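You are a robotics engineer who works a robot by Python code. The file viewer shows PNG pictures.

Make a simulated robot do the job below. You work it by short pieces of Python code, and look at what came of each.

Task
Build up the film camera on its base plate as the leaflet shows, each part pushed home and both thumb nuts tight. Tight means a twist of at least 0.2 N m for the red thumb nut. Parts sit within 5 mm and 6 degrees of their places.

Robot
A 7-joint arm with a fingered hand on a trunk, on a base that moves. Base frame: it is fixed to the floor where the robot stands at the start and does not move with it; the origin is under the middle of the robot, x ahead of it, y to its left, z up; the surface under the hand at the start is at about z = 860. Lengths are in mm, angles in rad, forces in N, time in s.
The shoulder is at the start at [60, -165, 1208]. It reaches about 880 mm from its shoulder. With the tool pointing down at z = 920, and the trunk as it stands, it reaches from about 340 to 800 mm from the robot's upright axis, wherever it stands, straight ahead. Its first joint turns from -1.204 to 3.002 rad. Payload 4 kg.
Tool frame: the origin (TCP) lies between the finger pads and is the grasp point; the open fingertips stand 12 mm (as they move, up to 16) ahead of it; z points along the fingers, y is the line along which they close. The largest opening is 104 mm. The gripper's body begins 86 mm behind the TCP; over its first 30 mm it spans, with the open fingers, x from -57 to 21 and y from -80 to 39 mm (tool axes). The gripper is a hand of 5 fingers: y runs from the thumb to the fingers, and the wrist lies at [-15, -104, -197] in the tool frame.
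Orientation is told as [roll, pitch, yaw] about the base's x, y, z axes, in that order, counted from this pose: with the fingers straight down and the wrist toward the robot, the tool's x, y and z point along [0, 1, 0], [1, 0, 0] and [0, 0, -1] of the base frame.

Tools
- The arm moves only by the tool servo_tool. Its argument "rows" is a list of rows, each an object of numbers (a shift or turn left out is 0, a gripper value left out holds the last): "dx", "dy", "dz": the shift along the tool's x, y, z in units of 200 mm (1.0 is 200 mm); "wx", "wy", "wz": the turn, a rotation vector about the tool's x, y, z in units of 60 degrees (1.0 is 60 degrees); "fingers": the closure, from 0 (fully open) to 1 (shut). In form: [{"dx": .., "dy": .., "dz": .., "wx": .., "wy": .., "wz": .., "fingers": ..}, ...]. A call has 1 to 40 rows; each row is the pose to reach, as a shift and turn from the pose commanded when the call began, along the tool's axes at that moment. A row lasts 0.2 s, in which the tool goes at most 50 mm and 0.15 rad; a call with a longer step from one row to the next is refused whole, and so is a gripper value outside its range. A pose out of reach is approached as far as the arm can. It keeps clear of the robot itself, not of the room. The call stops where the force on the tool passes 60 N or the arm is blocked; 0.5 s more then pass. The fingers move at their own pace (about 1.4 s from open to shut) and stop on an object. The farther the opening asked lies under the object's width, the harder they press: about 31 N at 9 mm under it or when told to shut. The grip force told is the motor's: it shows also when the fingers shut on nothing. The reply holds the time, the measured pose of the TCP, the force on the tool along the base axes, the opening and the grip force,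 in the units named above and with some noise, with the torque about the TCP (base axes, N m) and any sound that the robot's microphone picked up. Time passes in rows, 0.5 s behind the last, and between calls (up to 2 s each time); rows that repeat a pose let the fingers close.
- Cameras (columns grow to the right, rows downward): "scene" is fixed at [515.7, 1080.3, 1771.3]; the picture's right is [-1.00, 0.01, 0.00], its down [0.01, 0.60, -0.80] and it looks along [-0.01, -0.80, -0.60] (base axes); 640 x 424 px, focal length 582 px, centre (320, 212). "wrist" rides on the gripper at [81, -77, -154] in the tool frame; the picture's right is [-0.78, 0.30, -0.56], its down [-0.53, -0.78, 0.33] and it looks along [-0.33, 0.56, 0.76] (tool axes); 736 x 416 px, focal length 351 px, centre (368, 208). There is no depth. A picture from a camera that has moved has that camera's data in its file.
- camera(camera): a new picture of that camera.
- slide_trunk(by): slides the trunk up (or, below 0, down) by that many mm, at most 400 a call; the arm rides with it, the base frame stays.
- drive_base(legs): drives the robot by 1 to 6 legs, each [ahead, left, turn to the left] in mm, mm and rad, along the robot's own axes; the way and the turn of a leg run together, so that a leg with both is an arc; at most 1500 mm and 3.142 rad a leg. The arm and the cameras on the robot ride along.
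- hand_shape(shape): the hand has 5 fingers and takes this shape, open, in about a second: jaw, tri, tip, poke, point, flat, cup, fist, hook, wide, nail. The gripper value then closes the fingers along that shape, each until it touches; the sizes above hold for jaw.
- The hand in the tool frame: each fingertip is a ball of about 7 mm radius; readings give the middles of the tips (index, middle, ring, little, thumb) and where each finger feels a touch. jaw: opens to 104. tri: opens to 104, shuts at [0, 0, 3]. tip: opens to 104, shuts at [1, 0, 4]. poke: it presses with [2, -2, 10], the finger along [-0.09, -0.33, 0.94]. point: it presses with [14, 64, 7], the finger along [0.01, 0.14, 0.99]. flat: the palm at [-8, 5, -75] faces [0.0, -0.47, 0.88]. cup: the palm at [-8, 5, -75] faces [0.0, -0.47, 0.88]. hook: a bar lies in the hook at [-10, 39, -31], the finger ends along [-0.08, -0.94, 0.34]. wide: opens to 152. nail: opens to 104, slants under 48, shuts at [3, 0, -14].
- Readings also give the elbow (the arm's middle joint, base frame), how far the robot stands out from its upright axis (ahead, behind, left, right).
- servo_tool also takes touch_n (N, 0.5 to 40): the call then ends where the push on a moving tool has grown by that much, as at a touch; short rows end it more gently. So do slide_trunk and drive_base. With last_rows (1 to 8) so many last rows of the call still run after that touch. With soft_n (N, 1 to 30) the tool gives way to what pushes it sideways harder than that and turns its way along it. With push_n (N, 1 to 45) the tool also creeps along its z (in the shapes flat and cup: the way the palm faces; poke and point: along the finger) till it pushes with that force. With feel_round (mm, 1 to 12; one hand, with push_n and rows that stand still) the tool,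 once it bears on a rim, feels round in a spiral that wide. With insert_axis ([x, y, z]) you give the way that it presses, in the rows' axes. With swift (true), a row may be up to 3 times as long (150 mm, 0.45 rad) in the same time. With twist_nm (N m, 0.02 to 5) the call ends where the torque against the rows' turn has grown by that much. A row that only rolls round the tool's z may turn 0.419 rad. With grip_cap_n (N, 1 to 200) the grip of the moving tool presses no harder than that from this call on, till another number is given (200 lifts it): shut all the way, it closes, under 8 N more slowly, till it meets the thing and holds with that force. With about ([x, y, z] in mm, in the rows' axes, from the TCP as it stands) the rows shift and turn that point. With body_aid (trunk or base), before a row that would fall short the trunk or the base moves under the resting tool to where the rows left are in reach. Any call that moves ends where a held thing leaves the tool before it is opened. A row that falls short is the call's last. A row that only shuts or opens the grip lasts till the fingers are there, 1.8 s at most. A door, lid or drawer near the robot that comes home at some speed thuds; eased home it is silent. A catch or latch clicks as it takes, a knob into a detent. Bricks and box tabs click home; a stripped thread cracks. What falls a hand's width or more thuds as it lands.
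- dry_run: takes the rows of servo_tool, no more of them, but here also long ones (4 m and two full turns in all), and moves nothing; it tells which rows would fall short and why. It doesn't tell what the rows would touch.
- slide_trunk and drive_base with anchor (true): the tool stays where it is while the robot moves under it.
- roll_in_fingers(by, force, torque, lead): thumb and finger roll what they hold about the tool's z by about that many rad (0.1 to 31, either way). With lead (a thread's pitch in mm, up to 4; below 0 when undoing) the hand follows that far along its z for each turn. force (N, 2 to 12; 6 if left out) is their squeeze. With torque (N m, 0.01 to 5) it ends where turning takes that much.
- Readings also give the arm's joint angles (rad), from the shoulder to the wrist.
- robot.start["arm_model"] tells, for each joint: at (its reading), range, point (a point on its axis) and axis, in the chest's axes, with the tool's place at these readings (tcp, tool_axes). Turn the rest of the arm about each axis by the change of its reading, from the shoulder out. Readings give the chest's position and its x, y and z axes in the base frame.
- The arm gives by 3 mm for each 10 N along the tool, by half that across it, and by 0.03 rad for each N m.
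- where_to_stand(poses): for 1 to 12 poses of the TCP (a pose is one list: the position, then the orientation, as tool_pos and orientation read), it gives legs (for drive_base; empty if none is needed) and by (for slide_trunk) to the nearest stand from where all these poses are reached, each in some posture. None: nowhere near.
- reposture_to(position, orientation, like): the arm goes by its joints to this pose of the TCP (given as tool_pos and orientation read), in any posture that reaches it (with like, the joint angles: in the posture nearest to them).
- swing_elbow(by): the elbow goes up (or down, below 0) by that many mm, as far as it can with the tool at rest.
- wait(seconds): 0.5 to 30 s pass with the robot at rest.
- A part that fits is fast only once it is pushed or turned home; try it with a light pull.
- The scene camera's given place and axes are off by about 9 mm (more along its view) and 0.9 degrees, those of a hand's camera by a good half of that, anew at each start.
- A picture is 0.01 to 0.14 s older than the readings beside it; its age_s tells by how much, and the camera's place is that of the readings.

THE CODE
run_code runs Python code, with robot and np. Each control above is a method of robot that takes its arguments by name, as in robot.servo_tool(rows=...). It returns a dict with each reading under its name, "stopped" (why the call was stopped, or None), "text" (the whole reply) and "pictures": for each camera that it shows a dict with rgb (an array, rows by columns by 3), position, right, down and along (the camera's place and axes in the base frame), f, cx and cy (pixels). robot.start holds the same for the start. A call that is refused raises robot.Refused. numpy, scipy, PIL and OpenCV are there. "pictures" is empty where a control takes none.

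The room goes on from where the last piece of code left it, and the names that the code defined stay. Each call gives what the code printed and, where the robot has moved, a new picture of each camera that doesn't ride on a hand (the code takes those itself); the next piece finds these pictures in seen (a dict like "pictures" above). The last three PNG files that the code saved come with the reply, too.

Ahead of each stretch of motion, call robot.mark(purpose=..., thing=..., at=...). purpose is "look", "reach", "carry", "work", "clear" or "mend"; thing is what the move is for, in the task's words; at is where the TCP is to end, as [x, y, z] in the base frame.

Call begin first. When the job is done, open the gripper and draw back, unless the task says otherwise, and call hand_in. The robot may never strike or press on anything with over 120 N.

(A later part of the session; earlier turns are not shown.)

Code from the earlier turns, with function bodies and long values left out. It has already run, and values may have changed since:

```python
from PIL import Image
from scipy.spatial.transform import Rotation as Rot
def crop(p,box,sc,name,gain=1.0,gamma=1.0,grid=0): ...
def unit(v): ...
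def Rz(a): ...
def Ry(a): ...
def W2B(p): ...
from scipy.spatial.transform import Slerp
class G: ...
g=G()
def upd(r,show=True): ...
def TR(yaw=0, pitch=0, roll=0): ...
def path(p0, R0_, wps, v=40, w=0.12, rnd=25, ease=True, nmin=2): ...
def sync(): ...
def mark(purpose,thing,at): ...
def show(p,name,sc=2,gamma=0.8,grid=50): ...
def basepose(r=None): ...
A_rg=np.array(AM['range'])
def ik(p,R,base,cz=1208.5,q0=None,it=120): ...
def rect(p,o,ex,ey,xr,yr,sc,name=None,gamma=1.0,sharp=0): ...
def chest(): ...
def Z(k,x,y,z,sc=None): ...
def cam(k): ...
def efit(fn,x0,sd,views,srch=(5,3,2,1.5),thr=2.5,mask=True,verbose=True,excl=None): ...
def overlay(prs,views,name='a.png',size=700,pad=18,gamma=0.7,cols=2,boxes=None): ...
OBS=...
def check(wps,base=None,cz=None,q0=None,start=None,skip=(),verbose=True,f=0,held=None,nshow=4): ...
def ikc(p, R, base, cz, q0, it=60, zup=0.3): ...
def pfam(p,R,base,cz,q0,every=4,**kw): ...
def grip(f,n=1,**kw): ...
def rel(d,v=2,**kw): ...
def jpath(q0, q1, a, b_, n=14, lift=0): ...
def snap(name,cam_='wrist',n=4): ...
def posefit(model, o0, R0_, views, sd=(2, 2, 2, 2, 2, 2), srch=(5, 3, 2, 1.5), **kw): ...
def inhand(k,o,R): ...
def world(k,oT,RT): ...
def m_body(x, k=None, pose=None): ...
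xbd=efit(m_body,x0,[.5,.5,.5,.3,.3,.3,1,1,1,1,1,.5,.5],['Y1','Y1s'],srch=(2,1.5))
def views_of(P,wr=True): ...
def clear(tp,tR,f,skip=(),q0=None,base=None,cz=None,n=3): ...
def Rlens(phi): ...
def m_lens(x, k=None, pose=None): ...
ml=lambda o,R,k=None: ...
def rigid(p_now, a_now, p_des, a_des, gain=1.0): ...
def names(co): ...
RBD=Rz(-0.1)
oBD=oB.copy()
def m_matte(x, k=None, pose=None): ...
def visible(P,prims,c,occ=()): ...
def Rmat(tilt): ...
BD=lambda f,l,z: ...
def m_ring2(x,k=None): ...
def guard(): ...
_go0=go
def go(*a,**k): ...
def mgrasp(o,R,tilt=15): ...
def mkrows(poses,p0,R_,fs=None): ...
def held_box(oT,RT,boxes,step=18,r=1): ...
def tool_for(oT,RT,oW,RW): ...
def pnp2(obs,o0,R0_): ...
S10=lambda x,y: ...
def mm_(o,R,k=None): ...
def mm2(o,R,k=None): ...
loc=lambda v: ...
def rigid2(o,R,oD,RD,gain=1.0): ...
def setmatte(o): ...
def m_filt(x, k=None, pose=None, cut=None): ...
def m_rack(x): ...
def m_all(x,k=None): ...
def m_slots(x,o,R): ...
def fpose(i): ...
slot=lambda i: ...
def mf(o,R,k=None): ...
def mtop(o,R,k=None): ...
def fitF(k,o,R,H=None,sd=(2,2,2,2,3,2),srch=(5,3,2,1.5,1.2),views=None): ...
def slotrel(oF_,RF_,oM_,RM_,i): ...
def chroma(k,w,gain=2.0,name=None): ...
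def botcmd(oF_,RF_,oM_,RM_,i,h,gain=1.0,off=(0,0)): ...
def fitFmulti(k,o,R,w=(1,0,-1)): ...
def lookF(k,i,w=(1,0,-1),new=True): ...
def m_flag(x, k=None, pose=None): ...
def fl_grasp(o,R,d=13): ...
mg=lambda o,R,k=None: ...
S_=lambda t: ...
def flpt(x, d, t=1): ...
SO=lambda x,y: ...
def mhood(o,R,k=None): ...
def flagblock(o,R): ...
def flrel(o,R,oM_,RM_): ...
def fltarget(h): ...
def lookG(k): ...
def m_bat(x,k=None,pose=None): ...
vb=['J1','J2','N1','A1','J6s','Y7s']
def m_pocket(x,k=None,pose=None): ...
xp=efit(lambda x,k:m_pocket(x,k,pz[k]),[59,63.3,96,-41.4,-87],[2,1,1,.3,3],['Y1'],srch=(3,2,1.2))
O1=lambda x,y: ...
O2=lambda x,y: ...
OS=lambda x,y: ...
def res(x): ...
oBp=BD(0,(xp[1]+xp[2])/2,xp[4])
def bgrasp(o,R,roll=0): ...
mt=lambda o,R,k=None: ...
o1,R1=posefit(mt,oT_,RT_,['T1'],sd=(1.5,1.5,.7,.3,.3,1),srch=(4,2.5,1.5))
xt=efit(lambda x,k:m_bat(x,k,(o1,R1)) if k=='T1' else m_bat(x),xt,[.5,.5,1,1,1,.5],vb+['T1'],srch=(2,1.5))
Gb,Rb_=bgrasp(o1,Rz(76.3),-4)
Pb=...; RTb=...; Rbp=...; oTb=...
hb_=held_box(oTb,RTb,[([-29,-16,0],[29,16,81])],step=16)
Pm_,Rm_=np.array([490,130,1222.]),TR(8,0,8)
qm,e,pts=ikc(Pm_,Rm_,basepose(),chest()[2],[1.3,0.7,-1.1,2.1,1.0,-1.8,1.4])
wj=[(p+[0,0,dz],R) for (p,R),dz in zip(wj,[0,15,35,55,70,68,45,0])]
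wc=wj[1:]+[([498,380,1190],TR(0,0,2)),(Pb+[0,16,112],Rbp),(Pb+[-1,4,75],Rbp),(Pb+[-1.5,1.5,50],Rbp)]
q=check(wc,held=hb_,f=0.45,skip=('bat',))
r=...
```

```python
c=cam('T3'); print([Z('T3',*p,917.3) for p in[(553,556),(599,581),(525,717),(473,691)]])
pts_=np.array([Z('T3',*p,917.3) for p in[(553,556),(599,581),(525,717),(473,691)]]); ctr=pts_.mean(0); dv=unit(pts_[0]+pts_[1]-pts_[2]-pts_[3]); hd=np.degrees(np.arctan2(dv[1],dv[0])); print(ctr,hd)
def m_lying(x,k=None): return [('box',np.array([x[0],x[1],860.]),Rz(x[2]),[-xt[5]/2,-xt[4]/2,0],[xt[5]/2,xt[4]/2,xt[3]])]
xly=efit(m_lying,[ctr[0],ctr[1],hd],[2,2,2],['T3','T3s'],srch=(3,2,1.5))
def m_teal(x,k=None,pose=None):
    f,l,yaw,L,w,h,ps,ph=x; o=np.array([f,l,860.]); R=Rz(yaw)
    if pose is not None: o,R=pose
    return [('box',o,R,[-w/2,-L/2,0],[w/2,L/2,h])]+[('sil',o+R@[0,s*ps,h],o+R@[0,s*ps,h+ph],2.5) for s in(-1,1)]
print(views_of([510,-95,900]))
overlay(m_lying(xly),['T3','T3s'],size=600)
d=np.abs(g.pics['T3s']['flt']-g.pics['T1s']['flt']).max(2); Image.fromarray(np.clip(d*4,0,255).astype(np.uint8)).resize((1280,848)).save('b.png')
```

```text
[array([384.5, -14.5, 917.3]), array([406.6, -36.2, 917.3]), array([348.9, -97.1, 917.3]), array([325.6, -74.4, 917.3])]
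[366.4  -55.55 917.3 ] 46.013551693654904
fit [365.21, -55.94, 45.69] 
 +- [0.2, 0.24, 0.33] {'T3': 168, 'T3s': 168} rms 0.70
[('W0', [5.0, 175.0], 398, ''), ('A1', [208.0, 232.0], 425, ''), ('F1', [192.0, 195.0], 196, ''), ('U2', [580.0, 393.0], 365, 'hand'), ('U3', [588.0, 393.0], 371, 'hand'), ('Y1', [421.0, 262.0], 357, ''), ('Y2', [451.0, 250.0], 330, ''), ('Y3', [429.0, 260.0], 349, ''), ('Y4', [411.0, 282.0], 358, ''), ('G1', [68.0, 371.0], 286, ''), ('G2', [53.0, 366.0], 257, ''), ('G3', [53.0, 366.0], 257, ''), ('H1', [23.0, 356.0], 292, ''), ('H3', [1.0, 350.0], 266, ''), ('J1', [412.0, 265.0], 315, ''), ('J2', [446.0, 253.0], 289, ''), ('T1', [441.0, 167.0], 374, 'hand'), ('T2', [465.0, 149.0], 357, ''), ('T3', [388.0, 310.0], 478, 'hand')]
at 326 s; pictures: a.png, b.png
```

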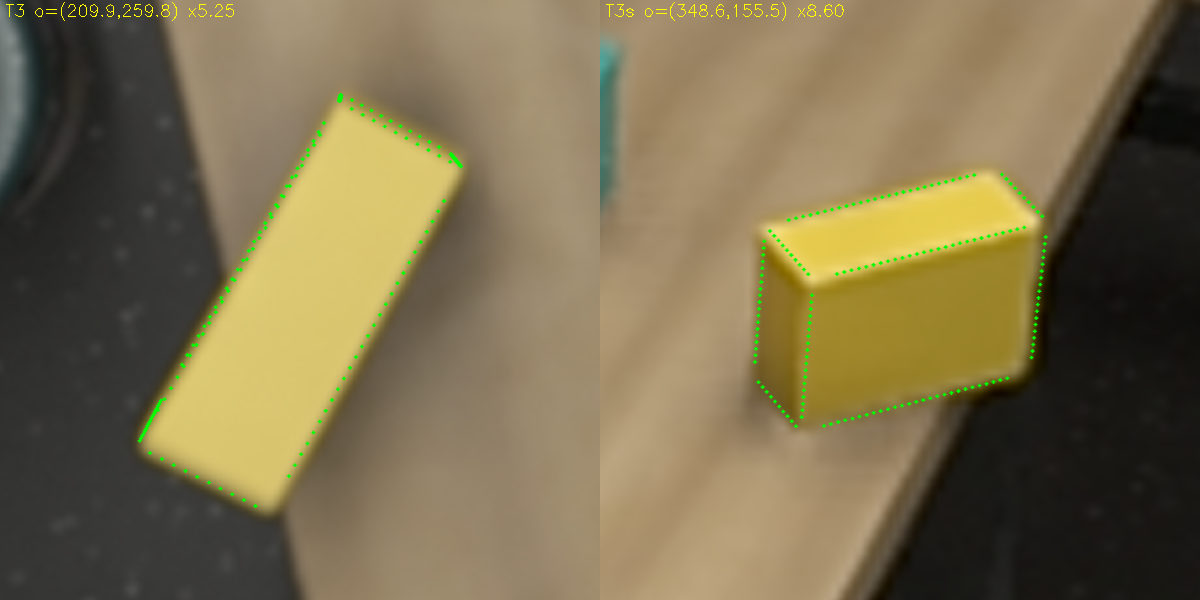

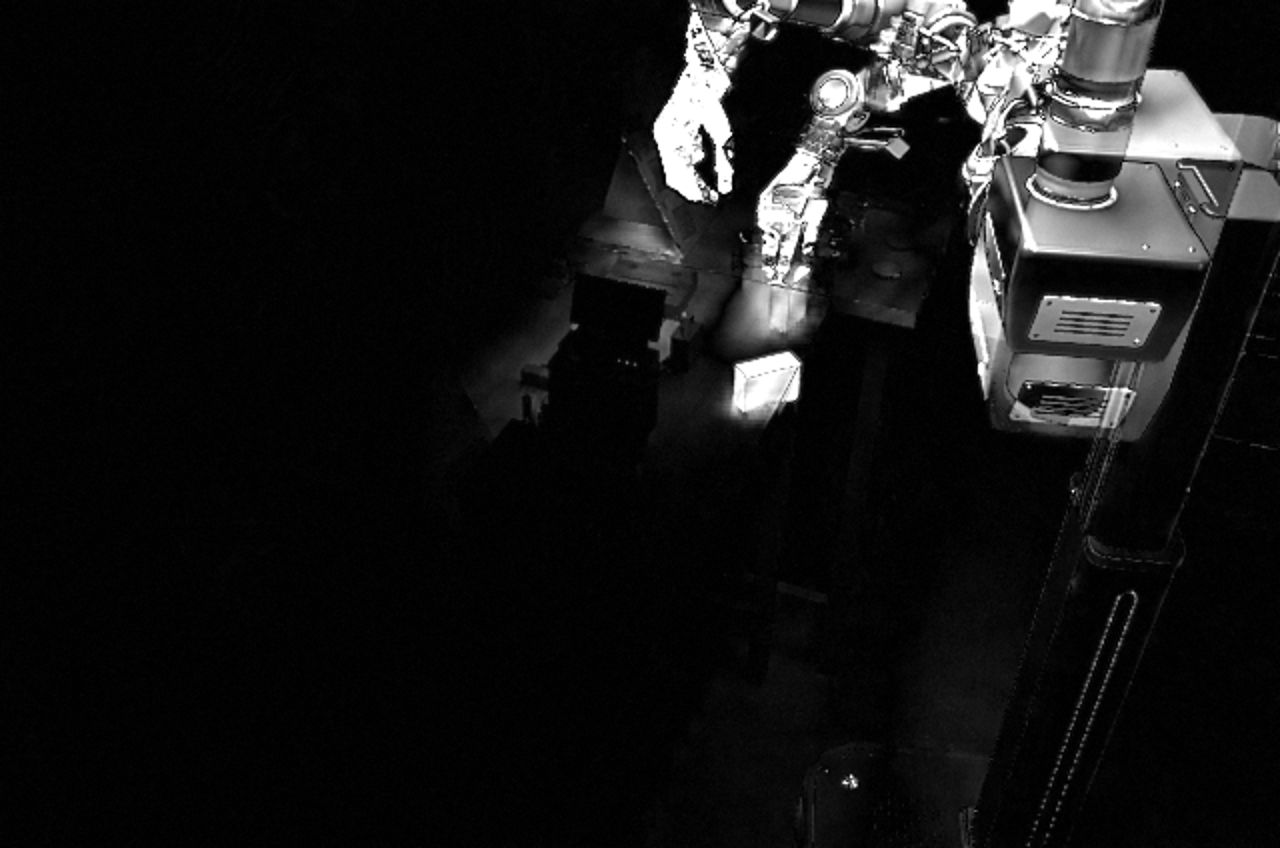

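```python
qq=np.array([0.981,1.97,-1.515,1.864,2.431,-0.878,-1.681])
poses,_,_=path(*wj[0],wc,40,0.12,22)
for p,R in poses[:10]:
    qn,e,pts=ik(p,R,basepose(),1325,qq,40); print(p.round(),qn.round(2),'step',np.abs(qn-qq).max().round(2)); qq=qn
oL=np.array([xly[0],xly[1],860+xt[3]/2]); OBS['bat']=(oL,Rz(xly[2]),[-41,-16,-29],[41,16,29])
seeds=[g.q,[1.1,1.2,-1.2,1.9,1.0,-1.2,0.8],[.6,1.2,-.7,1.8,1.9,-1.1,-.8],[1.1,1.6,-1.6,1.9,0.3,-0.9,0.7]]
for cz in(1325,1226):
  for psi in(xly[2]-90,xly[2]+90):
    for al in(-55,-45,-35,35,45,55):
        R=TR(psi,0,al); P=oL-R[:,2]*12; out=[]
        for s in seeds:
            q,e,m,o=clear(P,R,0.45,skip=('bat',),q0=s,cz=cz,n=1); out.append((m-10*e,q.round(1).tolist(),o))
        print(cz,round(psi),al,max(out))
```

```text
[ 398. -238. 1034.] [ 0.96  1.93 -1.48  1.83  2.43 -0.92 -1.62] step 0.06
[ 401. -203. 1043.] [ 0.91  1.88 -1.37  1.88  2.36 -0.95 -1.4 ] step 0.22
[ 405. -167. 1058.] [ 0.88  1.83 -1.25  1.92  2.28 -1.   -1.15] step 0.25
[ 409. -134. 1078.] [ 0.87  1.76 -1.13  1.96  2.18 -1.07 -0.87] step 0.28
[ 415. -102. 1100.] [ 0.88  1.68 -1.02  2.    2.08 -1.16 -0.58] step 0.29
[ 422.  -73. 1124.] [ 0.93  1.58 -0.93  2.03  1.97 -1.28 -0.3 ] step 0.28
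[ 430.  -44. 1149.] [ 1.    1.46 -0.86  2.06  1.86 -1.4  -0.03] step 0.27
[ 439.  -18. 1170.] [ 1.08  1.35 -0.84  2.07  1.76 -1.51  0.2 ] step 0.23
[ 448.    6. 1186.] [ 1.15  1.26 -0.83  2.09  1.67 -1.58  0.4 ] step 0.2
[ 457.   28. 1199.] [ 1.22  1.17 -0.85  2.1   1.59 -1.64  0.58] step 0.18
1325 -44 -55 (np.float64(0.02), [1.3, 0.5, -2.2, 1.7, 1.2, -2.0, 2.1], [[(18, 'table')], [(-17, 'matte')]])
1325 -44 -45 (np.float64(0.02), [1.2, 0.7, -2.1, 1.9, 1.1, -2.0, 2.2], [[(20, 'table')], [(3, 'matte')]])
1325 -44 -35 (np.float64(0.02), [1.1, 0.8, -1.9, 2.0, 0.9, -2.0, 2.2], [[(22, 'table')], [(16, 'matte')]])
1325 -44 35 (np.float64(0.18), [-0.4, 1.3, -0.8, 2.3, 2.6, 1.2, -0.3], [[(22, 'table')], [(97, 'table')]])
1325 -44 45 (np.float64(0.25), [0.2, 1.3, -1.5, 2.3, 2.4, 1.3, 0.1], [[(20, 'table')], [(89, 'table')]])
1325 -44 55 (np.float64(0.31), [0.7, 1.3, -2.3, 2.2, 2.2, 1.5, 0.4], [[(18, 'table')], [(81, 'table')]])
1325 136 -55 (np.float64(0.08), [1.4, 1.5, -2.5, 1.8, 0.1, 0.7, -0.7], [[(22, 'table')], [(54, 'table')]])
1325 136 -45 (np.float64(0.63), [-0.0, 1.6, -0.9, 1.9, -0.3, 0.7, -0.2], [[(24, 'table')], [(77, 'table')]])
1325 136 -35 (np.float64(0.38), [1.3, 1.5, -2.2, 1.9, -0.6, 0.6, 0.2], [[(25, 'table')], [(98, 'table')]])
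1325 136 35 (np.float64(0.41), [1.0, 0.9, -1.6, 1.5, 2.0, -1.6, -1.4], [[(22, 'table')], [(41, 'teal')]])
1325 136 45 (np.float64(0.28), [1.0, 0.8, -1.6, 1.3, 2.0, -1.7, -1.4], [[(20, 'table')], [(32, 'teal')]])
1325 136 55 (np.float64(0.16), [1.0, 0.7, -1.7, 1.2, 2.0, -1.8, -1.3], [[(18, 'table')], [(27, 'teal')]])
1226 -44 -55 (np.float64(0.02), [1.6, 0.6, -2.3, 2.0, 1.5, -2.0, 2.1], [[(18, 'table')], [(-17, 'matte')]])
1226 -44 -45 (np.float64(0.02), [1.6, 0.7, -2.2, 2.1, 1.4, -2.0, 2.2], [[(20, 'table')], [(3, 'matte')]])
1226 -44 -35 (np.float64(0.02), [1.5, 0.8, -2.1, 2.2, 1.2, -2.0, 2.3], [[(22, 'table')], [(16, 'matte')]])
1226 -44 35 (np.float64(-2.56), [-0.4, 1.6, -0.7, 2.5, 2.8, 1.4, -0.2], [[(22, 'table')], [(97, 'table')]])
1226 -44 45 (np.float64(-1.27), [0.5, 1.6, -1.8, 2.5, 2.5, 1.3, -0.0], [[(20, 'table')], [(89, 'table')]])
1226 -44 55 (np.float64(0.02), [1.1, 1.6, -2.5, 2.5, 2.2, 1.4, 0.2], [[(18, 'table')], [(81, 'table')]])
1226 136 -55 (np.float64(0.46), [0.5, 1.8, -1.5, 2.1, -0.1, 0.8, -0.4], [[(22, 'table')], [(54, 'table')]])
1226 136 -45 (np.float64(0.41), [1.4, 1.8, -2.1, 2.1, -0.6, 0.8, 0.3], [[(24, 'table')], [(77, 'table')]])
1226 136 -35 (np.float64(0.39), [1.1, 1.8, -1.7, 2.1, 2.4, -0.8, -2.6], [[(25, 'table')], [(98, 'table')]])
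1226 136 35 (np.float64(0.25), [1.1, 1.1, -1.5, 1.7, 2.0, -1.8, -1.3], [[(22, 'table')], [(41, 'teal')]])
1226 136 45 (np.float64(0.15), [1.1, 1.0, -1.5, 1.6, 2.1, -1.9, -1.2], [[(20, 'table')], [(32, 'teal')]])
1226 136 55 (np.float64(0.06), [1.1, 0.9, -1.6, 1.5, 2.1, -2.0, -1.1], [[(18, 'table')], [(27, 'teal')]])
at 326 s; pictures: none, as the robot has not moved
```

```python
Rk=TR(xly[2]+90,0,43); Pk=oL-Rk[:,2]*(15+3.5); Hk=Pk-Rk[:,2]*55
sl_=Slerp([0,1],Rot.from_matrix([g.cR,Rk])); S_=lambda t:sl_(t).as_matrix()
wa=[(np.array([415,-20,1030.]),S_(0.85)),(Hk,Rk)]
q=check(wa+[(Pk,Rk)],f=0.45)
RL0=Rz(xly[2])@Ry(90)   # upright frame of the lying battery: local z along its length, from the near end
RLy=np.array([np.cross(Rz(xly[2])[:,1],Rz(xly[2])[:,0]),Rz(xly[2])[:,1],Rz(xly[2])[:,0]]).T; oLy=oL-RLy[:,2]*xt[5]/2; print(np.linalg.det(RLy))
oTb,RTb=Rk.T@(oLy-Pk),Rk.T@RLy
Ps,Rs=tool_for(oTb,RTb,[480,30,860],Rz(0)); print(Ps,Rs.round(2))
hb_=held_box(oTb,RTb,[([-29,-16,0],[29,16,81])],step=14)
sl2=Slerp([0,1],Rot.from_matrix([Rk,Rs]))
wr=[(Pk+[12,6,22],Rk),(Pk+[70,40,40],sl2(0.25).as_matrix()),(Ps+[0,0,25],sl2(0.9).as_matrix()),(Ps+[0,0,8],Rs)]
check(wr,start=(Pk,Rk),q0=q,held=hb_,f=0.7,skip=('bat',)); r=go(wa+[(Pk,Rk)]+wr,dry=True)
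```

```text
ik err 0.000 margin (0.05, 6) q [ 0.74  0.83 -1.17  1.38  1.76 -1.91 -1.33] elbow [ 325. -213. 1151.]
    arm [('teal', 38, 22, 0.96), ('bat', 43, 22, 0.96), ('handle', 68, 22, 0.96), ('table', 71, 22, 0.96)]
    hand [('bat', 8, 31, 0.96), ('table', 25, 13, 0.96), ('teal', 51, 57, 0.88), ('flag', 80, 48, 0.62)]
0.9999999999999996
[466.46995652  30.         913.29461198] [[-0.68  0.    0.73]
 [-0.    1.   -0.  ]
 [-0.73 -0.   -0.68]]
ik err 0.000 margin (0.09, 6) q [-0.23  1.12 -0.48  2.15  0.24 -0.35 -0.43] elbow [ 160. -324. 1170.]
    arm [('teal', 44, 22, 0.0), ('handle', 72, 22, 0.0), ('table', 80, 22, 0.0), ('flag', 91, 16, 0.08)]
    hand [('table', 34, 13, 0.0), ('teal', 47, 52, 0.24), ('handle', 59, 13, 0.96), ('matte', 82, 18, 0.88)]
    held [('table', 8, 0, 0.96), ('handle', 23, 24, 0.96), ('teal', 53, 26, 0.28), ('socket', 84, 84, 0.96)]
31 rows: every row is in reach
fingertips at the last pose, as now bent (base frame): [[442.0, -140.0, 909.0], [454.0, -144.0, 923.0], [417.0, -147.0, 975.0], [420.0, -149.0, 987.0], [440.0, -159.0, 917.0]]
at 326 s; pictures: scene
```

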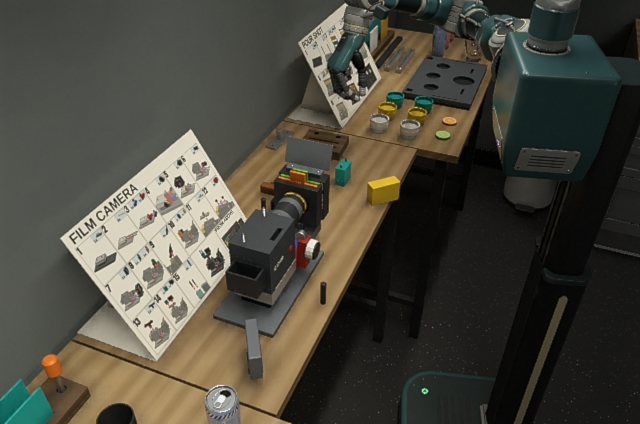

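```python
def simq(wps,start,q0,cz=None,base=None):
    b=basepose() if base is None else np.array(base); cz=chest()[2] if cz is None else cz
    poses,_,_=path(np.array(start[0],float),start[1],wps,35,0.11); q=np.array(q0,float); Q=[q]; E=0
    for tp,tR in poses: q,e,pts=ik(tp,tR,b,cz,q,30); Q.append(q); E=max(E,e)
    Q=np.array(Q); m=np.minimum(Q-A_rg[:,0],A_rg[:,1]-Q); return q,dict(err=round(E,3),m=round(m.min(),2),j=int(m.min(0).argmin()+1),step=np.abs(np.diff(Q,axis=0)).max().round(2),q2=Q[:,1].max().round(2),q6=np.abs(Q[:,5]).min().round(2),n=len(poses))
for al in(36,43):
  Rk=TR(xly[2]+90,0,al); Pk=oL-Rk[:,2]*18.5; Hk=Pk-Rk[:,2]*55; sl_=Slerp([0,1],Rot.from_matrix([g.cR,Rk]))
  q,i=simq([(np.array([415,-20,1030.]),sl_(0.85).as_matrix()),(Hk,Rk),(Pk,Rk)],(g.cp,g.cR),g.q); print(al,q.round(2),i)
  oTb,RTb=Rk.T@(oLy-Pk),Rk.T@RLy
  for yw in(0,25,45):
    Ps,Rs=tool_for(oTb,RTb,[470,35,860],Rz(yw)); sl2=Slerp([0,1],Rot.from_matrix([Rk,Rs]))
    wr=[(Pk+[12,6,22],Rk),(Pk+[60,40,40],sl2(0.25).as_matrix()),(Ps+[0,0,25],sl2(0.9).as_matrix()),(Ps,Rs)]
    q2,i=simq(wr,(Pk,Rk),q); print('   set',yw,q2.round(2),i)
    q3,i=simq([(Ps-Rs[:,2]*50,Rs),([470,35,985],TR(yw)),([470,35,930],TR(yw))],(Ps,Rs),q2); print('      regrip',q3.round(2),i)
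    q4,i=simq([([515,45,1100],TR(yw/2)),([520,90,1230],TR(0)),([505,330,1205],TR(0)),([498,478,1140],TR(0,0,-4)),([498,465,1030],TR(0,0,-4))],([470,35,930],TR(yw)),q3); print('      carry',q4.round(2),i)
```

```text
36 [ 0.7   0.9  -1.12  1.48  1.75 -1.83 -1.37] {'err': np.float64(0.0), 'm': np.float64(0.11), 'j': 6, 'step': np.float64(0.11), 'q2': np.float64(1.35), 'q6': np.float64(1.51), 'n': 18}
   set 0 [-0.37  1.   -0.4   2.14 -0.07 -0.3  -0.35] {'err': np.float64(0.0), 'm': np.float64(0.16), 'j': 6, 'step': np.float64(0.31), 'q2': np.float64(1.31), 'q6': np.float64(0.3), 'n': 18}
      regrip [-0.11  0.21 -0.05  2.2  -0.02 -1.47  0.39] {'err': np.float64(0.0), 'm': np.float64(0.12), 'j': 4, 'step': np.float64(0.11), 'q2': np.float64(1.01), 'q6': np.float64(0.3), 'n': 21}
      carry [ 1.19 -0.23 -1.35  1.12  0.45 -1.69  1.45] {'err': np.float64(0.0), 'm': np.float64(0.02), 'j': 6, 'step': np.float64(0.36), 'q2': np.float64(0.81), 'q6': np.float64(1.47), 'n': 26}
   set 25 [-0.25  1.18 -0.44  1.96  2.22 -0.31 -2.65] {'err': np.float64(0.0), 'm': np.float64(0.16), 'j': 6, 'step': np.float64(0.27), 'q2': np.float64(1.34), 'q6': np.float64(0.3), 'n': 17}
      regrip [ 1.87  1.   -2.55  2.26  2.84  0.81 -1.26] {'err': np.float64(0.906), 'm': np.float64(0.02), 'j': 3, 'step': np.float64(0.66), 'q2': np.float64(1.46), 'q6': np.float64(0.01), 'n': 21}
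      carry [ 0.81 -0.38 -0.79  1.13  2.84  1.73 -2.12] {'err': np.float64(1.61), 'm': np.float64(0.02), 'j': 2, 'step': np.float64(2.65), 'q2': np.float64(1.11), 'q6': np.float64(0.81), 'n': 26}
   set 45 [-0.05  1.15 -0.5   1.76  2.29 -0.78 -2.84] {'err': np.float64(0.0), 'm': np.float64(0.16), 'j': 6, 'step': np.float64(0.19), 'q2': np.float64(1.24), 'q6': np.float64(0.78), 'n': 17}
      regrip [ 0.32  1.19 -0.81  2.09  0.8  -0.77  0.37] {'err': np.float64(0.0), 'm': np.float64(0.1), 'j': 7, 'step': np.float64(0.62), 'q2': np.float64(1.48), 'q6': np.float64(0.15), 'n': 21}
      carry [ 1.19 -0.23 -1.35  1.12  0.45 -1.69  1.45] {'err': np.float64(0.0), 'm': np.float64(0.02), 'j': 6, 'step': np.float64(0.17), 'q2': np.float64(1.2), 'q6': np.float64(0.77), 'n': 26}
43 [ 0.74  0.83 -1.16  1.38  1.76 -1.91 -1.33] {'err': np.float64(0.0), 'm': np.float64(0.05), 'j': 6, 'step': np.float64(0.11), 'q2': np.float64(1.35), 'q6': np.float64(1.52), 'n': 18}
   set 0 [-0.26  1.09 -0.47  2.15  0.19 -0.36 -0.42] {'err': np.float64(0.0), 'm': np.float64(0.08), 'j': 6, 'step': np.float64(0.29), 'q2': np.float64(1.28), 'q6': np.float64(0.36), 'n': 18}
      regrip [-0.11  0.28 -0.09  2.2   0.   -1.47  0.47] {'err': np.float64(0.0), 'm': np.float64(0.12), 'j': 4, 'step': np.float64(0.11), 'q2': np.float64(1.11), 'q6': np.float64(0.36), 'n': 21}
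      carry [ 1.19 -0.23 -1.35  1.12  0.45 -1.69  1.45] {'err': np.float64(0.0), 'm': np.float64(0.02), 'j': 6, 'step': np.float64(0.28), 'q2': np.float64(0.81), 'q6': np.float64(1.47), 'n': 26}
   set 25 [-0.12  1.22 -0.54  1.97  1.98 -0.35 -2.26] {'err': np.float64(0.0), 'm': np.float64(0.08), 'j': 6, 'step': np.float64(0.21), 'q2': np.float64(1.28), 'q6': np.float64(0.35), 'n': 17}
      regrip [ 1.87  1.   -2.55  2.26  2.84  0.81 -1.26] {'err': np.float64(0.919), 'm': np.float64(0.02), 'j': 3, 'step': np.float64(0.94), 'q2': np.float64(1.5), 'q6': np.float64(0.04), 'n': 21}
      carry [ 0.81 -0.38 -0.79  1.13  2.84  1.73 -2.12] {'err': np.float64(1.61), 'm': np.float64(0.02), 'j': 2, 'step': np.float64(2.65), 'q2': np.float64(1.11), 'q6': np.float64(0.81), 'n': 26}
   set 45 [ 0.01  1.14 -0.5   1.78  2.11 -0.84 -2.58] {'err': np.float64(0.0), 'm': np.float64(0.08), 'j': 6, 'step': np.float64(0.17), 'q2': np.float64(1.18), 'q6': np.float64(0.84), 'n': 17}
      regrip [ 0.18  1.12 -0.61  2.09  0.81 -0.84  0.28] {'err': np.float64(0.0), 'm': np.float64(0.32), 'j': 4, 'step': np.float64(0.34), 'q2': np.float64(1.44), 'q6': np.float64(0.3), 'n': 21}
      carry [ 1.19 -0.23 -1.35  1.12  0.45 -1.69  1.45] {'err': np.float64(0.0), 'm': np.float64(0.02), 'j': 6, 'step': np.float64(0.2), 'q2': np.float64(1.12), 'q6': np.float64(0.84), 'n': 26}
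at 326 s; pictures: none, as the robot has not moved
```

```python
Rk=TR(xly[2]+90,0,40); Pk=oL-Rk[:,2]*18.5; Hk=Pk-Rk[:,2]*55; sl_=Slerp([0,1],Rot.from_matrix([g.cR,Rk]))
mark('mend','battery',Pk)
r=go([(np.array([415,-20,1030.]),sl_(0.85).as_matrix()),(Hk,Rk)],v=35,w=0.12,f=0.36,fspan=(0,0.5)); print(g.q,r['fingertips'])
snap('T4'); snap('T4s','scene',6)
o4,R4=posefit(mt,oLy,RLy,['T4'],sd=(2,2,.7,.3,.3,2),srch=(5,3,2,1.5)); print(o4-oLy)
overlay(mt(o4,R4),['T4','T4s'],size=650)
```

```text
t 329.8 p [397.9 -19.5 943.1] rpy [ 40.5   0.  135.7] F [-0.5  0.6  0. ] T [ 0.    0.02 -0.02] open 69.7 grip 0.1 | stop: None
    joints allow a turn about the tool's z of: [4.189, -1.745] | stops so far: 1
[ 0.93   0.822 -1.319  1.429  1.897 -1.859 -1.25 ] [[9.4, 39.8, 4.6], [-9.3, 41.0, 3.7], [-24.3, -7.1, -56.2], [-36.3, -8.0, -61.8], [0.3, -42.2, 2.8]]
fit [0.88, 2.1, 0.76, -0.24, 0.55, 0.64] 
 +- [0.28, 0.15, 0.56, 0.28, 0.32, 0.28] {'T4': 138} rms 0.45
[0.8838537  2.0966129  0.76190145]
at 330 s; pictures: scene, a.png
```

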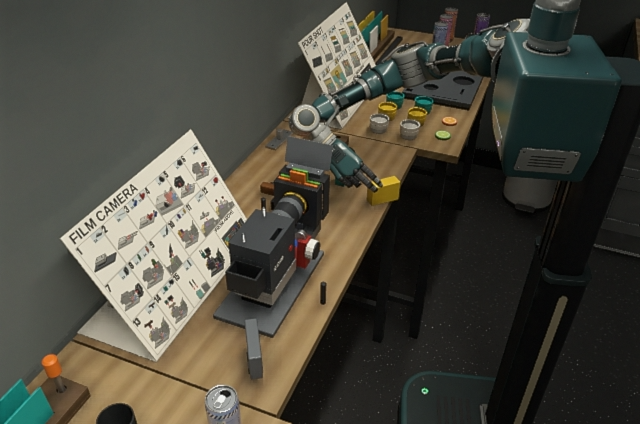

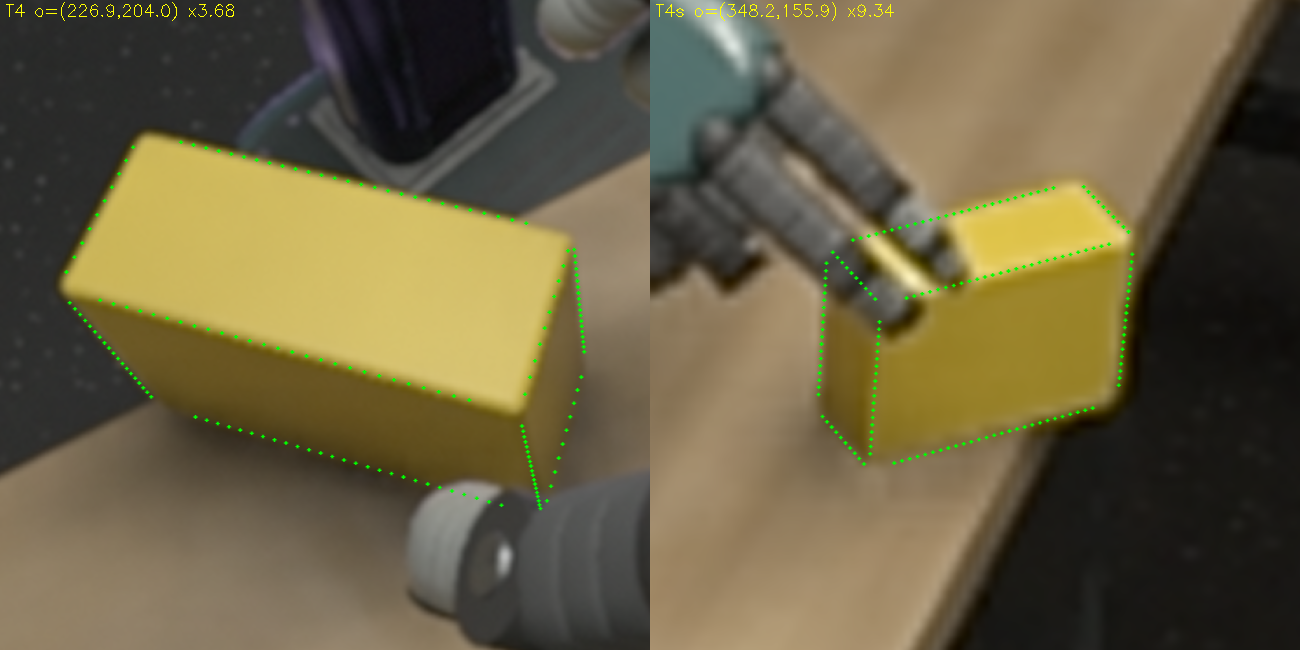

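```python
import inspect
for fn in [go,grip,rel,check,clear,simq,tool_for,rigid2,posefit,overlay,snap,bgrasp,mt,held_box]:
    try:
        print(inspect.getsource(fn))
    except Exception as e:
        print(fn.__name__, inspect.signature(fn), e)
print(g.p,g.R,g.f,g.shape)
print(Pk,Rk,Hk,oL,oLy,RLy,o4,R4)
print(Ps,Rs,oTb,RTb)
```

```text
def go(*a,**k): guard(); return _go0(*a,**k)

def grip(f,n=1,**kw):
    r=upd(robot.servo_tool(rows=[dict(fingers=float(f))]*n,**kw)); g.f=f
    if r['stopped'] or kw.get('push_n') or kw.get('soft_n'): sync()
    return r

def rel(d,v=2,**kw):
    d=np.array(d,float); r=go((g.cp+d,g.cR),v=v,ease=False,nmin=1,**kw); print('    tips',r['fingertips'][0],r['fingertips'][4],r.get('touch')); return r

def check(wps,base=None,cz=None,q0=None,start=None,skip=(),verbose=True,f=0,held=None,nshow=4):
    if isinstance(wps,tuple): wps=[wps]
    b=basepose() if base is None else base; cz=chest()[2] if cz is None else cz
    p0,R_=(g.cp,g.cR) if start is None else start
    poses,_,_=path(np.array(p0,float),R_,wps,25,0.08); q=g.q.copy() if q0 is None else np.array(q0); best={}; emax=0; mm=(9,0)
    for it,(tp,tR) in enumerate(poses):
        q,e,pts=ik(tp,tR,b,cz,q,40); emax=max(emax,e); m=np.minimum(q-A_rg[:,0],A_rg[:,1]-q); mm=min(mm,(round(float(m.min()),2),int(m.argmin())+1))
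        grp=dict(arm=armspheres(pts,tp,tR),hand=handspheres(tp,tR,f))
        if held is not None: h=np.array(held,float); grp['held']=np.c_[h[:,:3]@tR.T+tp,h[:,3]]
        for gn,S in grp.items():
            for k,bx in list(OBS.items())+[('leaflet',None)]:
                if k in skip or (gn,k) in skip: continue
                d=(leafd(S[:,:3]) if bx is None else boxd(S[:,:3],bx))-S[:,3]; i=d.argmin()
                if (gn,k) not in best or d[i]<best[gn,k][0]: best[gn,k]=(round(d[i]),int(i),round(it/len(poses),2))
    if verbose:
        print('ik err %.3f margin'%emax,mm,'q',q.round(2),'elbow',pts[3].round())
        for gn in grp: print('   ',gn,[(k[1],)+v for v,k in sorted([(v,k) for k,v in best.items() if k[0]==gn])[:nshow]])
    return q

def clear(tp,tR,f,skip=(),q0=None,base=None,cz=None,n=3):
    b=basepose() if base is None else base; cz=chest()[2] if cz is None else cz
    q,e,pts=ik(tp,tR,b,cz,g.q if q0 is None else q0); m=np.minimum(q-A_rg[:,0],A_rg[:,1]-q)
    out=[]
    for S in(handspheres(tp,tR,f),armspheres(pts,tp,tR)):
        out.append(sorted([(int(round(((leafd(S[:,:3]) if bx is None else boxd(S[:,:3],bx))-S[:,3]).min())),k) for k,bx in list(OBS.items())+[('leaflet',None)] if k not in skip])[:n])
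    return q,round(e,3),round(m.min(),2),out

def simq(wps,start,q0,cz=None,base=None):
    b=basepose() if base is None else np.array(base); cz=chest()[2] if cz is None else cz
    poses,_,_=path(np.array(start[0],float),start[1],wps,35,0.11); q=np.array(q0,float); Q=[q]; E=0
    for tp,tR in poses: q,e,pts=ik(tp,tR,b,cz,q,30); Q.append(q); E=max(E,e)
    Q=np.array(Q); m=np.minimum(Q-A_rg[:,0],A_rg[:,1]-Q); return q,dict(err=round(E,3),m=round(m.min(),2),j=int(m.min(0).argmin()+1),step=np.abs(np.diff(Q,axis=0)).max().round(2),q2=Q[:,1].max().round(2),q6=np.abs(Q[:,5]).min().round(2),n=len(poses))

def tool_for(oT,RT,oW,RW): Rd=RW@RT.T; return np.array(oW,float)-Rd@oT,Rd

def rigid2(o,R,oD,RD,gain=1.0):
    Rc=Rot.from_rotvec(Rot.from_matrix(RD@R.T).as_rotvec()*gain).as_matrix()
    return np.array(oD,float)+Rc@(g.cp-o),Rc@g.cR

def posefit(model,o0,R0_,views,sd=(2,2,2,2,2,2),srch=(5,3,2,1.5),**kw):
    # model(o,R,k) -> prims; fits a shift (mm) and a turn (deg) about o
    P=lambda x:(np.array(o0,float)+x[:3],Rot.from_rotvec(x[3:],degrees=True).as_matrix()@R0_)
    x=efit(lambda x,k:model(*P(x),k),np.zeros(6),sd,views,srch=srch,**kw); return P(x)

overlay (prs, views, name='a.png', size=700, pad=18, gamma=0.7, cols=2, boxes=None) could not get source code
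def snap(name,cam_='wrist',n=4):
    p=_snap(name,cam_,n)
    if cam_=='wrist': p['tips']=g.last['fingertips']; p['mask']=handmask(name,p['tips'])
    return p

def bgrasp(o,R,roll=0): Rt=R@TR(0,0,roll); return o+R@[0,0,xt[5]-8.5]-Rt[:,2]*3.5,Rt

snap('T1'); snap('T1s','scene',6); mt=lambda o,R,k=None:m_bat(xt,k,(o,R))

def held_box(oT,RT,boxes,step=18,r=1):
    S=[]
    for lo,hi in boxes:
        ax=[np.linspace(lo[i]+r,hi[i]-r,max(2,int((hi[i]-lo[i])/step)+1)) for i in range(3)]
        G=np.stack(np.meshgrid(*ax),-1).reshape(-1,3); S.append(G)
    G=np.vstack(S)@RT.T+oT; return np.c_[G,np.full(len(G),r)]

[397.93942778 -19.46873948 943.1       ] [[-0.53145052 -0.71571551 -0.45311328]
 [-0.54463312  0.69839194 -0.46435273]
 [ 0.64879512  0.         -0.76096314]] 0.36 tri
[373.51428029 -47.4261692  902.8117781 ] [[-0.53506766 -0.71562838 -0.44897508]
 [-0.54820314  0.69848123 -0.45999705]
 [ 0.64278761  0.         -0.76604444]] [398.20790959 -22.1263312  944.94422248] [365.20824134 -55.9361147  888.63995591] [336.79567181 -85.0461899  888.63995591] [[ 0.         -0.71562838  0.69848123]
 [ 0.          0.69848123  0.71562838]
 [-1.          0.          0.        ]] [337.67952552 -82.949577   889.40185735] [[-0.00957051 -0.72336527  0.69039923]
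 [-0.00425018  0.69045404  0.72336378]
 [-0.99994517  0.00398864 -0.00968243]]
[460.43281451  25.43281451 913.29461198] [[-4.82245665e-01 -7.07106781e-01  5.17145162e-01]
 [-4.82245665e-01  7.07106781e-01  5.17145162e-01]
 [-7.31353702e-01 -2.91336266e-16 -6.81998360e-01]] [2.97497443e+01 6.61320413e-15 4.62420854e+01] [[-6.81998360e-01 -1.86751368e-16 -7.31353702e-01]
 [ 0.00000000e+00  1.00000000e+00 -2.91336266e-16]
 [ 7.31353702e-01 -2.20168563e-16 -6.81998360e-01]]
at 330 s; pictures: none, as the robot has not moved
```

```python
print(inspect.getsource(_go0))
print(xt)
snap('T5'); snap('T5s','scene',6)
overlay(mt(o4,R4),['T5'],'a.png',size=800,cols=1)
show(cam('T5'),'b.png',2) if False else None
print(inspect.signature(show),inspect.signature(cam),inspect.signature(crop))
print(g.last['text'])
```

```text
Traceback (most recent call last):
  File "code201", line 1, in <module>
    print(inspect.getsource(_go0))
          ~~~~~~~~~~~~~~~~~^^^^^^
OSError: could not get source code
at 330 s; pictures: none, as the robot has not moved
```

```python
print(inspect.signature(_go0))
print(xt)
snap('T5'); snap('T5s','scene',6)
overlay(mt(o4,R4),['T5'],'a.png',size=800,cols=1)
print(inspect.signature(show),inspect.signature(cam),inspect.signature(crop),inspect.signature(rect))
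show(cam('T5'),'b.png',2)
show(cam('T5s'),'c.png',2)
print(g.last['text'])
```

```text
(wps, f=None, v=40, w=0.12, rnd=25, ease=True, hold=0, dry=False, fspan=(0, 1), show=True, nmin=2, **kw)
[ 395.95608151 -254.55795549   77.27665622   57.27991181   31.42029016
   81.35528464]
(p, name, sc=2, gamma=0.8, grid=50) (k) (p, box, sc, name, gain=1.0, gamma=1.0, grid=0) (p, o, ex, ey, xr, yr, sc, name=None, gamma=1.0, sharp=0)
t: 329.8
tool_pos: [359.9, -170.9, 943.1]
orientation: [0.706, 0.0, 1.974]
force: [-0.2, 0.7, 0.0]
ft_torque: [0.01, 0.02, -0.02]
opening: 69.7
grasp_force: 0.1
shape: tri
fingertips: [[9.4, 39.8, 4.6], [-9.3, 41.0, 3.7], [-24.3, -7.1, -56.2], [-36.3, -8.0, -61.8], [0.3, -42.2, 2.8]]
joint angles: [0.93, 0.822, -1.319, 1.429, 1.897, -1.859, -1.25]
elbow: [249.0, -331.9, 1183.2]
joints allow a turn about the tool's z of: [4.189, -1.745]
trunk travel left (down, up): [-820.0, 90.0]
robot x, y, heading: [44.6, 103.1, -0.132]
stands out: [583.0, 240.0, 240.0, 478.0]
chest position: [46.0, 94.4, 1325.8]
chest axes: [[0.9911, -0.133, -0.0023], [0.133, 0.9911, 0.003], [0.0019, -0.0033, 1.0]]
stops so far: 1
at 330 s; pictures: a.png, b.png, c.png
```

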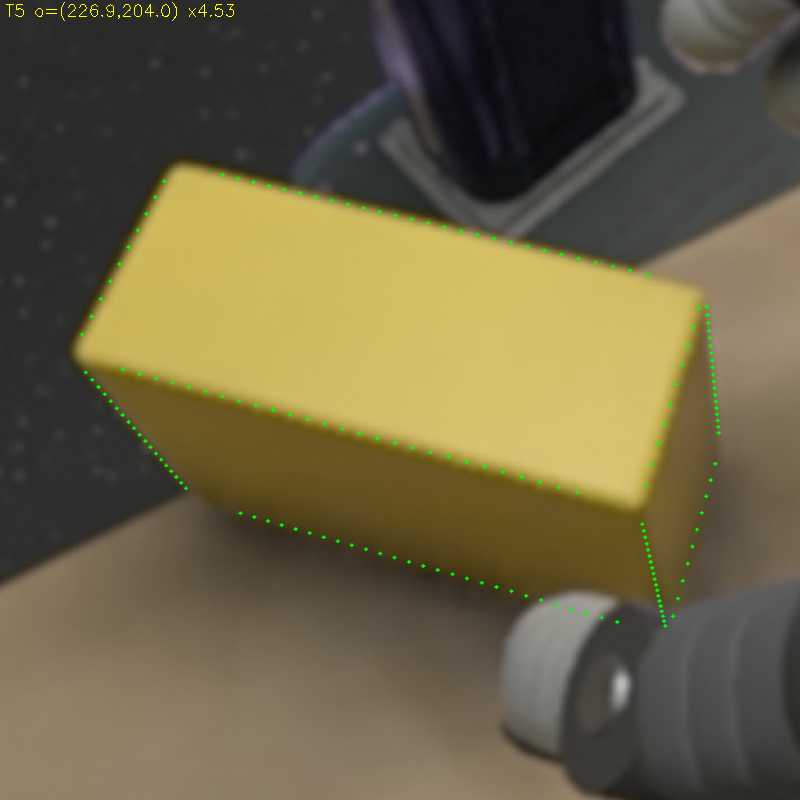

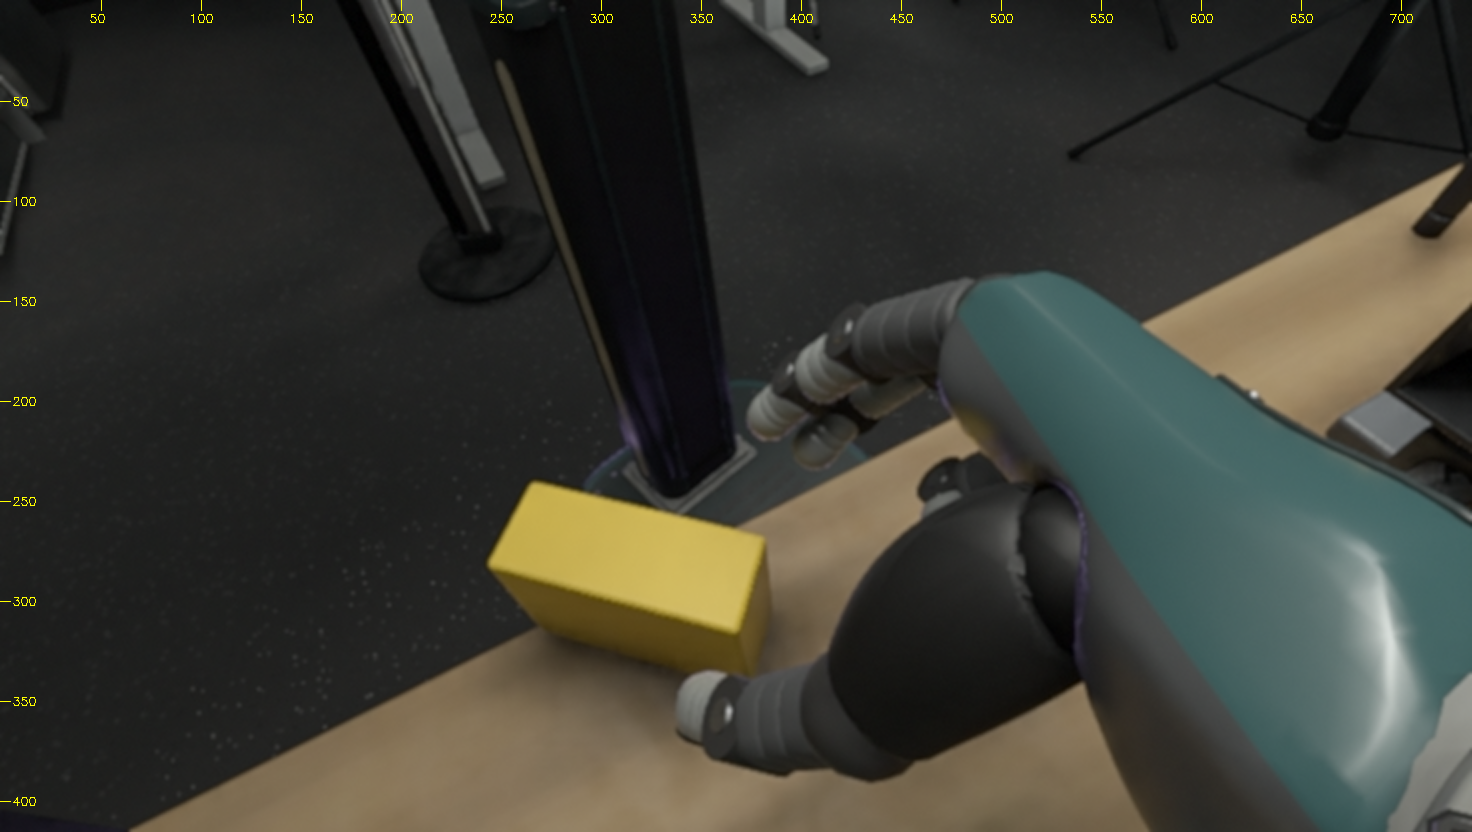

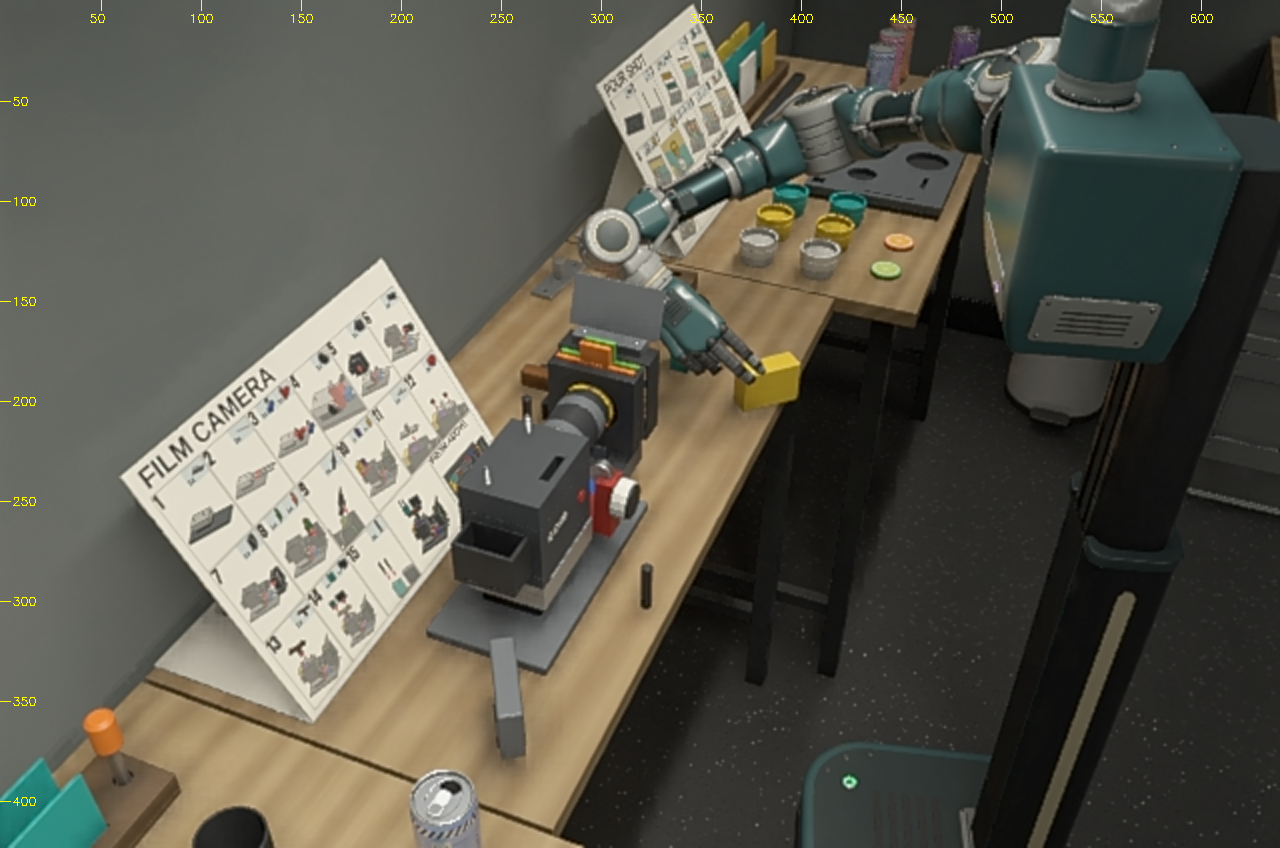

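```python
off=np.array([0.9,2.1,0.3]); Pk2=Pk+off
check([(Pk2,Rk)],f=0.36,skip=('bat',))
mark('mend','battery',Pk2)
r=go([(Pk2,Rk)],v=12,touch_n=5)
print(r['stopped'],g.p-Pk2,g.F)
snap('T6')
overlay(mt(o4,R4),['T6'],'a.png',size=800,cols=1,pad=50)
```

```text
ik err 0.000 margin (0.15, 6) q [ 0.83  0.88 -1.32  1.42  1.84 -1.8  -1.36] elbow [ 334. -222. 1175.]
    arm [('teal', 42, 22, 0.75), ('handle', 74, 22, 0.75), ('table', 76, 22, 0.75), ('flag', 79, 16, 0.0)]
    hand [('table', 26, 13, 0.75), ('teal', 52, 57, 0.25), ('matte', 90, 48, 0.0), ('handle', 94, 51, 0.75)]
t 332.9 p [375.4 -44.7 901.4] rpy [4.050e+01 1.000e-01 1.357e+02] F [-0.2  0.9 -0.3] T [-0.02  0.   -0.04] open 69.7 grip 0.1 | stop: None
    joints allow a turn about the tool's z of: [4.014, -1.745] | stops so far: 1
None [ 0.97794758  0.65755321 -1.7117781 ] [-0.16122375  0.90774826 -0.3       ]
at 333 s; pictures: scene, a.png
```

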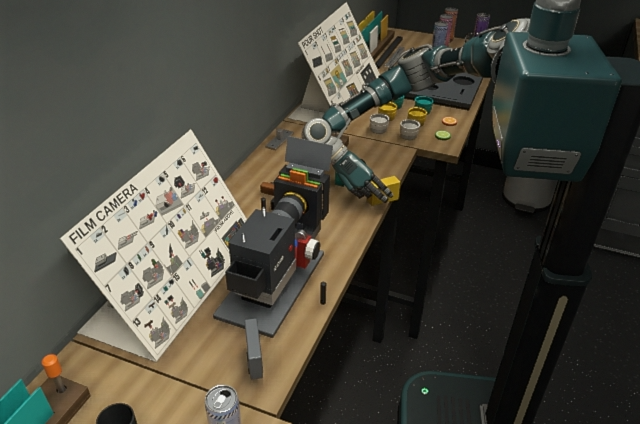

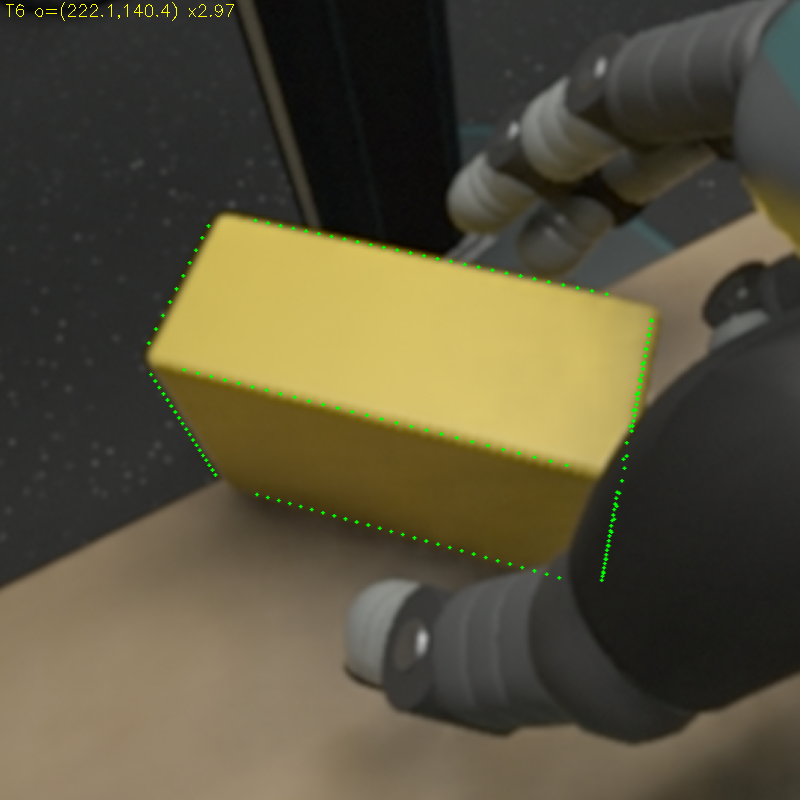

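```python
o6,R6=posefit(mt,o4,R4,['T6'])
c6=o6+R6@[0,0,xt[5]/2]
print(c6, g.R.T@(c6-g.p), Rot.from_matrix(R6@RLy.T).as_rotvec(degrees=True))
print(g.R.T@R6)
print(g.last['fingertips'])
```

```text
fit [0.28, 0.58, -0.27, 0.27, 0.21, -0.22] 
 +- [0.35, 0.18, 0.53, 0.46, 0.58, 0.37] {'T6': 102} rms 0.43
[366.15496818 -53.04880706 888.77138675] [ 1.28089424  0.78384784 17.68562507] [0.03550538 0.76010378 0.42062302]
[[-0.6419834   0.01321653 -0.76660461]
 [ 0.01189473  0.99990277  0.00727757]
 [ 0.76662626 -0.00444647 -0.64207819]]
[[9.4, 39.8, 4.6], [-9.3, 41.0, 3.7], [-24.3, -7.1, -56.2], [-36.3, -8.0, -61.8], [0.3, -42.2, 2.8]]
at 333 s; pictures: none, as the robot has not moved
```

```python
r=grip(1.0,n=1,grip_cap_n=28)
print(r['text'])
snap('T7')
o7,R7=posefit(mt,o6,R6,['T7'])
c7=o7+R7@[0,0,xt[5]/2]
print(c7, g.R.T@(c7-g.p)); print(g.R.T@R7)
overlay(mt(o7,R7),['T7'],'a.png',size=800,cols=1,pad=50)
```

```text
t 335.4 p [374.2 -45.1 901.4] rpy [4.050e+01 1.000e-01 1.357e+02] F [ 0.1  0.  -0.2] T [0.05 0.04 0.02] open 21.7 grip 28.2 | stop: None
    mean force: [0.05, 0.03, 0.0] | touch: [[9.5, 14.6, 3.8], [-10.4, 13.2, 2.8], -, -, [-1.0, -18.1, 3.2]] | joints allow a turn about the tool's z of: [4.014, -1.745] | stops so far: 1
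t: 335.4
tool_pos: [328.1, -185.4, 901.4]
orientation: [0.706, 0.002, 1.974]
force: [0.1, 0.0, -0.2]
mean force: [0.05, 0.03, 0.0]
ft_torque: [0.06, 0.02, 0.02]
opening: 21.7
grasp_force: 28.2
shape: tri
fingertips: [[8.4, 18.1, 3.9], [-10.5, 18.3, 3.5], [-25.8, -7.8, -61.1], [-35.2, -8.2, -67.0], [-1.6, -21.4, 2.4]]
touch: [[9.5, 14.6, 3.8], [-10.4, 13.2, 2.8], -, -, [-1.0, -18.1, 3.2]]
joint angles: [0.84, 0.862, -1.335, 1.438, 1.841, -1.785, -1.323]
elbow: [225.2, -340.4, 1171.2]
joints allow a turn about the tool's z of: [4.014, -1.745]
trunk travel left (down, up): [-820.0, 90.0]
robot x, y, heading: [44.6, 103.1, -0.132]
stands out: [553.0, 240.0, 240.0, 487.0]
chest position: [45.9, 94.2, 1325.8]
chest axes: [[0.9911, -0.1331, -0.0022], [0.1331, 0.9911, 0.0031], [0.0018, -0.0034, 1.0]]
stops so far: 1
fit [2.66, -0.86, 1.12, 0.19, -0.3, -0.02] 
 +- [0.45, 0.21, 0.56, 0.58, 0.71, 0.48] {'T7': 78} rms 0.33
[368.82548644 -53.91756885 890.14064207] [ 0.33905312 -2.33901014 15.09144652]
[[-0.64662393  0.01210937 -0.76271283]
 [ 0.01048832  0.99992061  0.0069835 ]
 [ 0.76273684 -0.00348388 -0.6466996 ]]
at 335 s; pictures: scene, a.png
```

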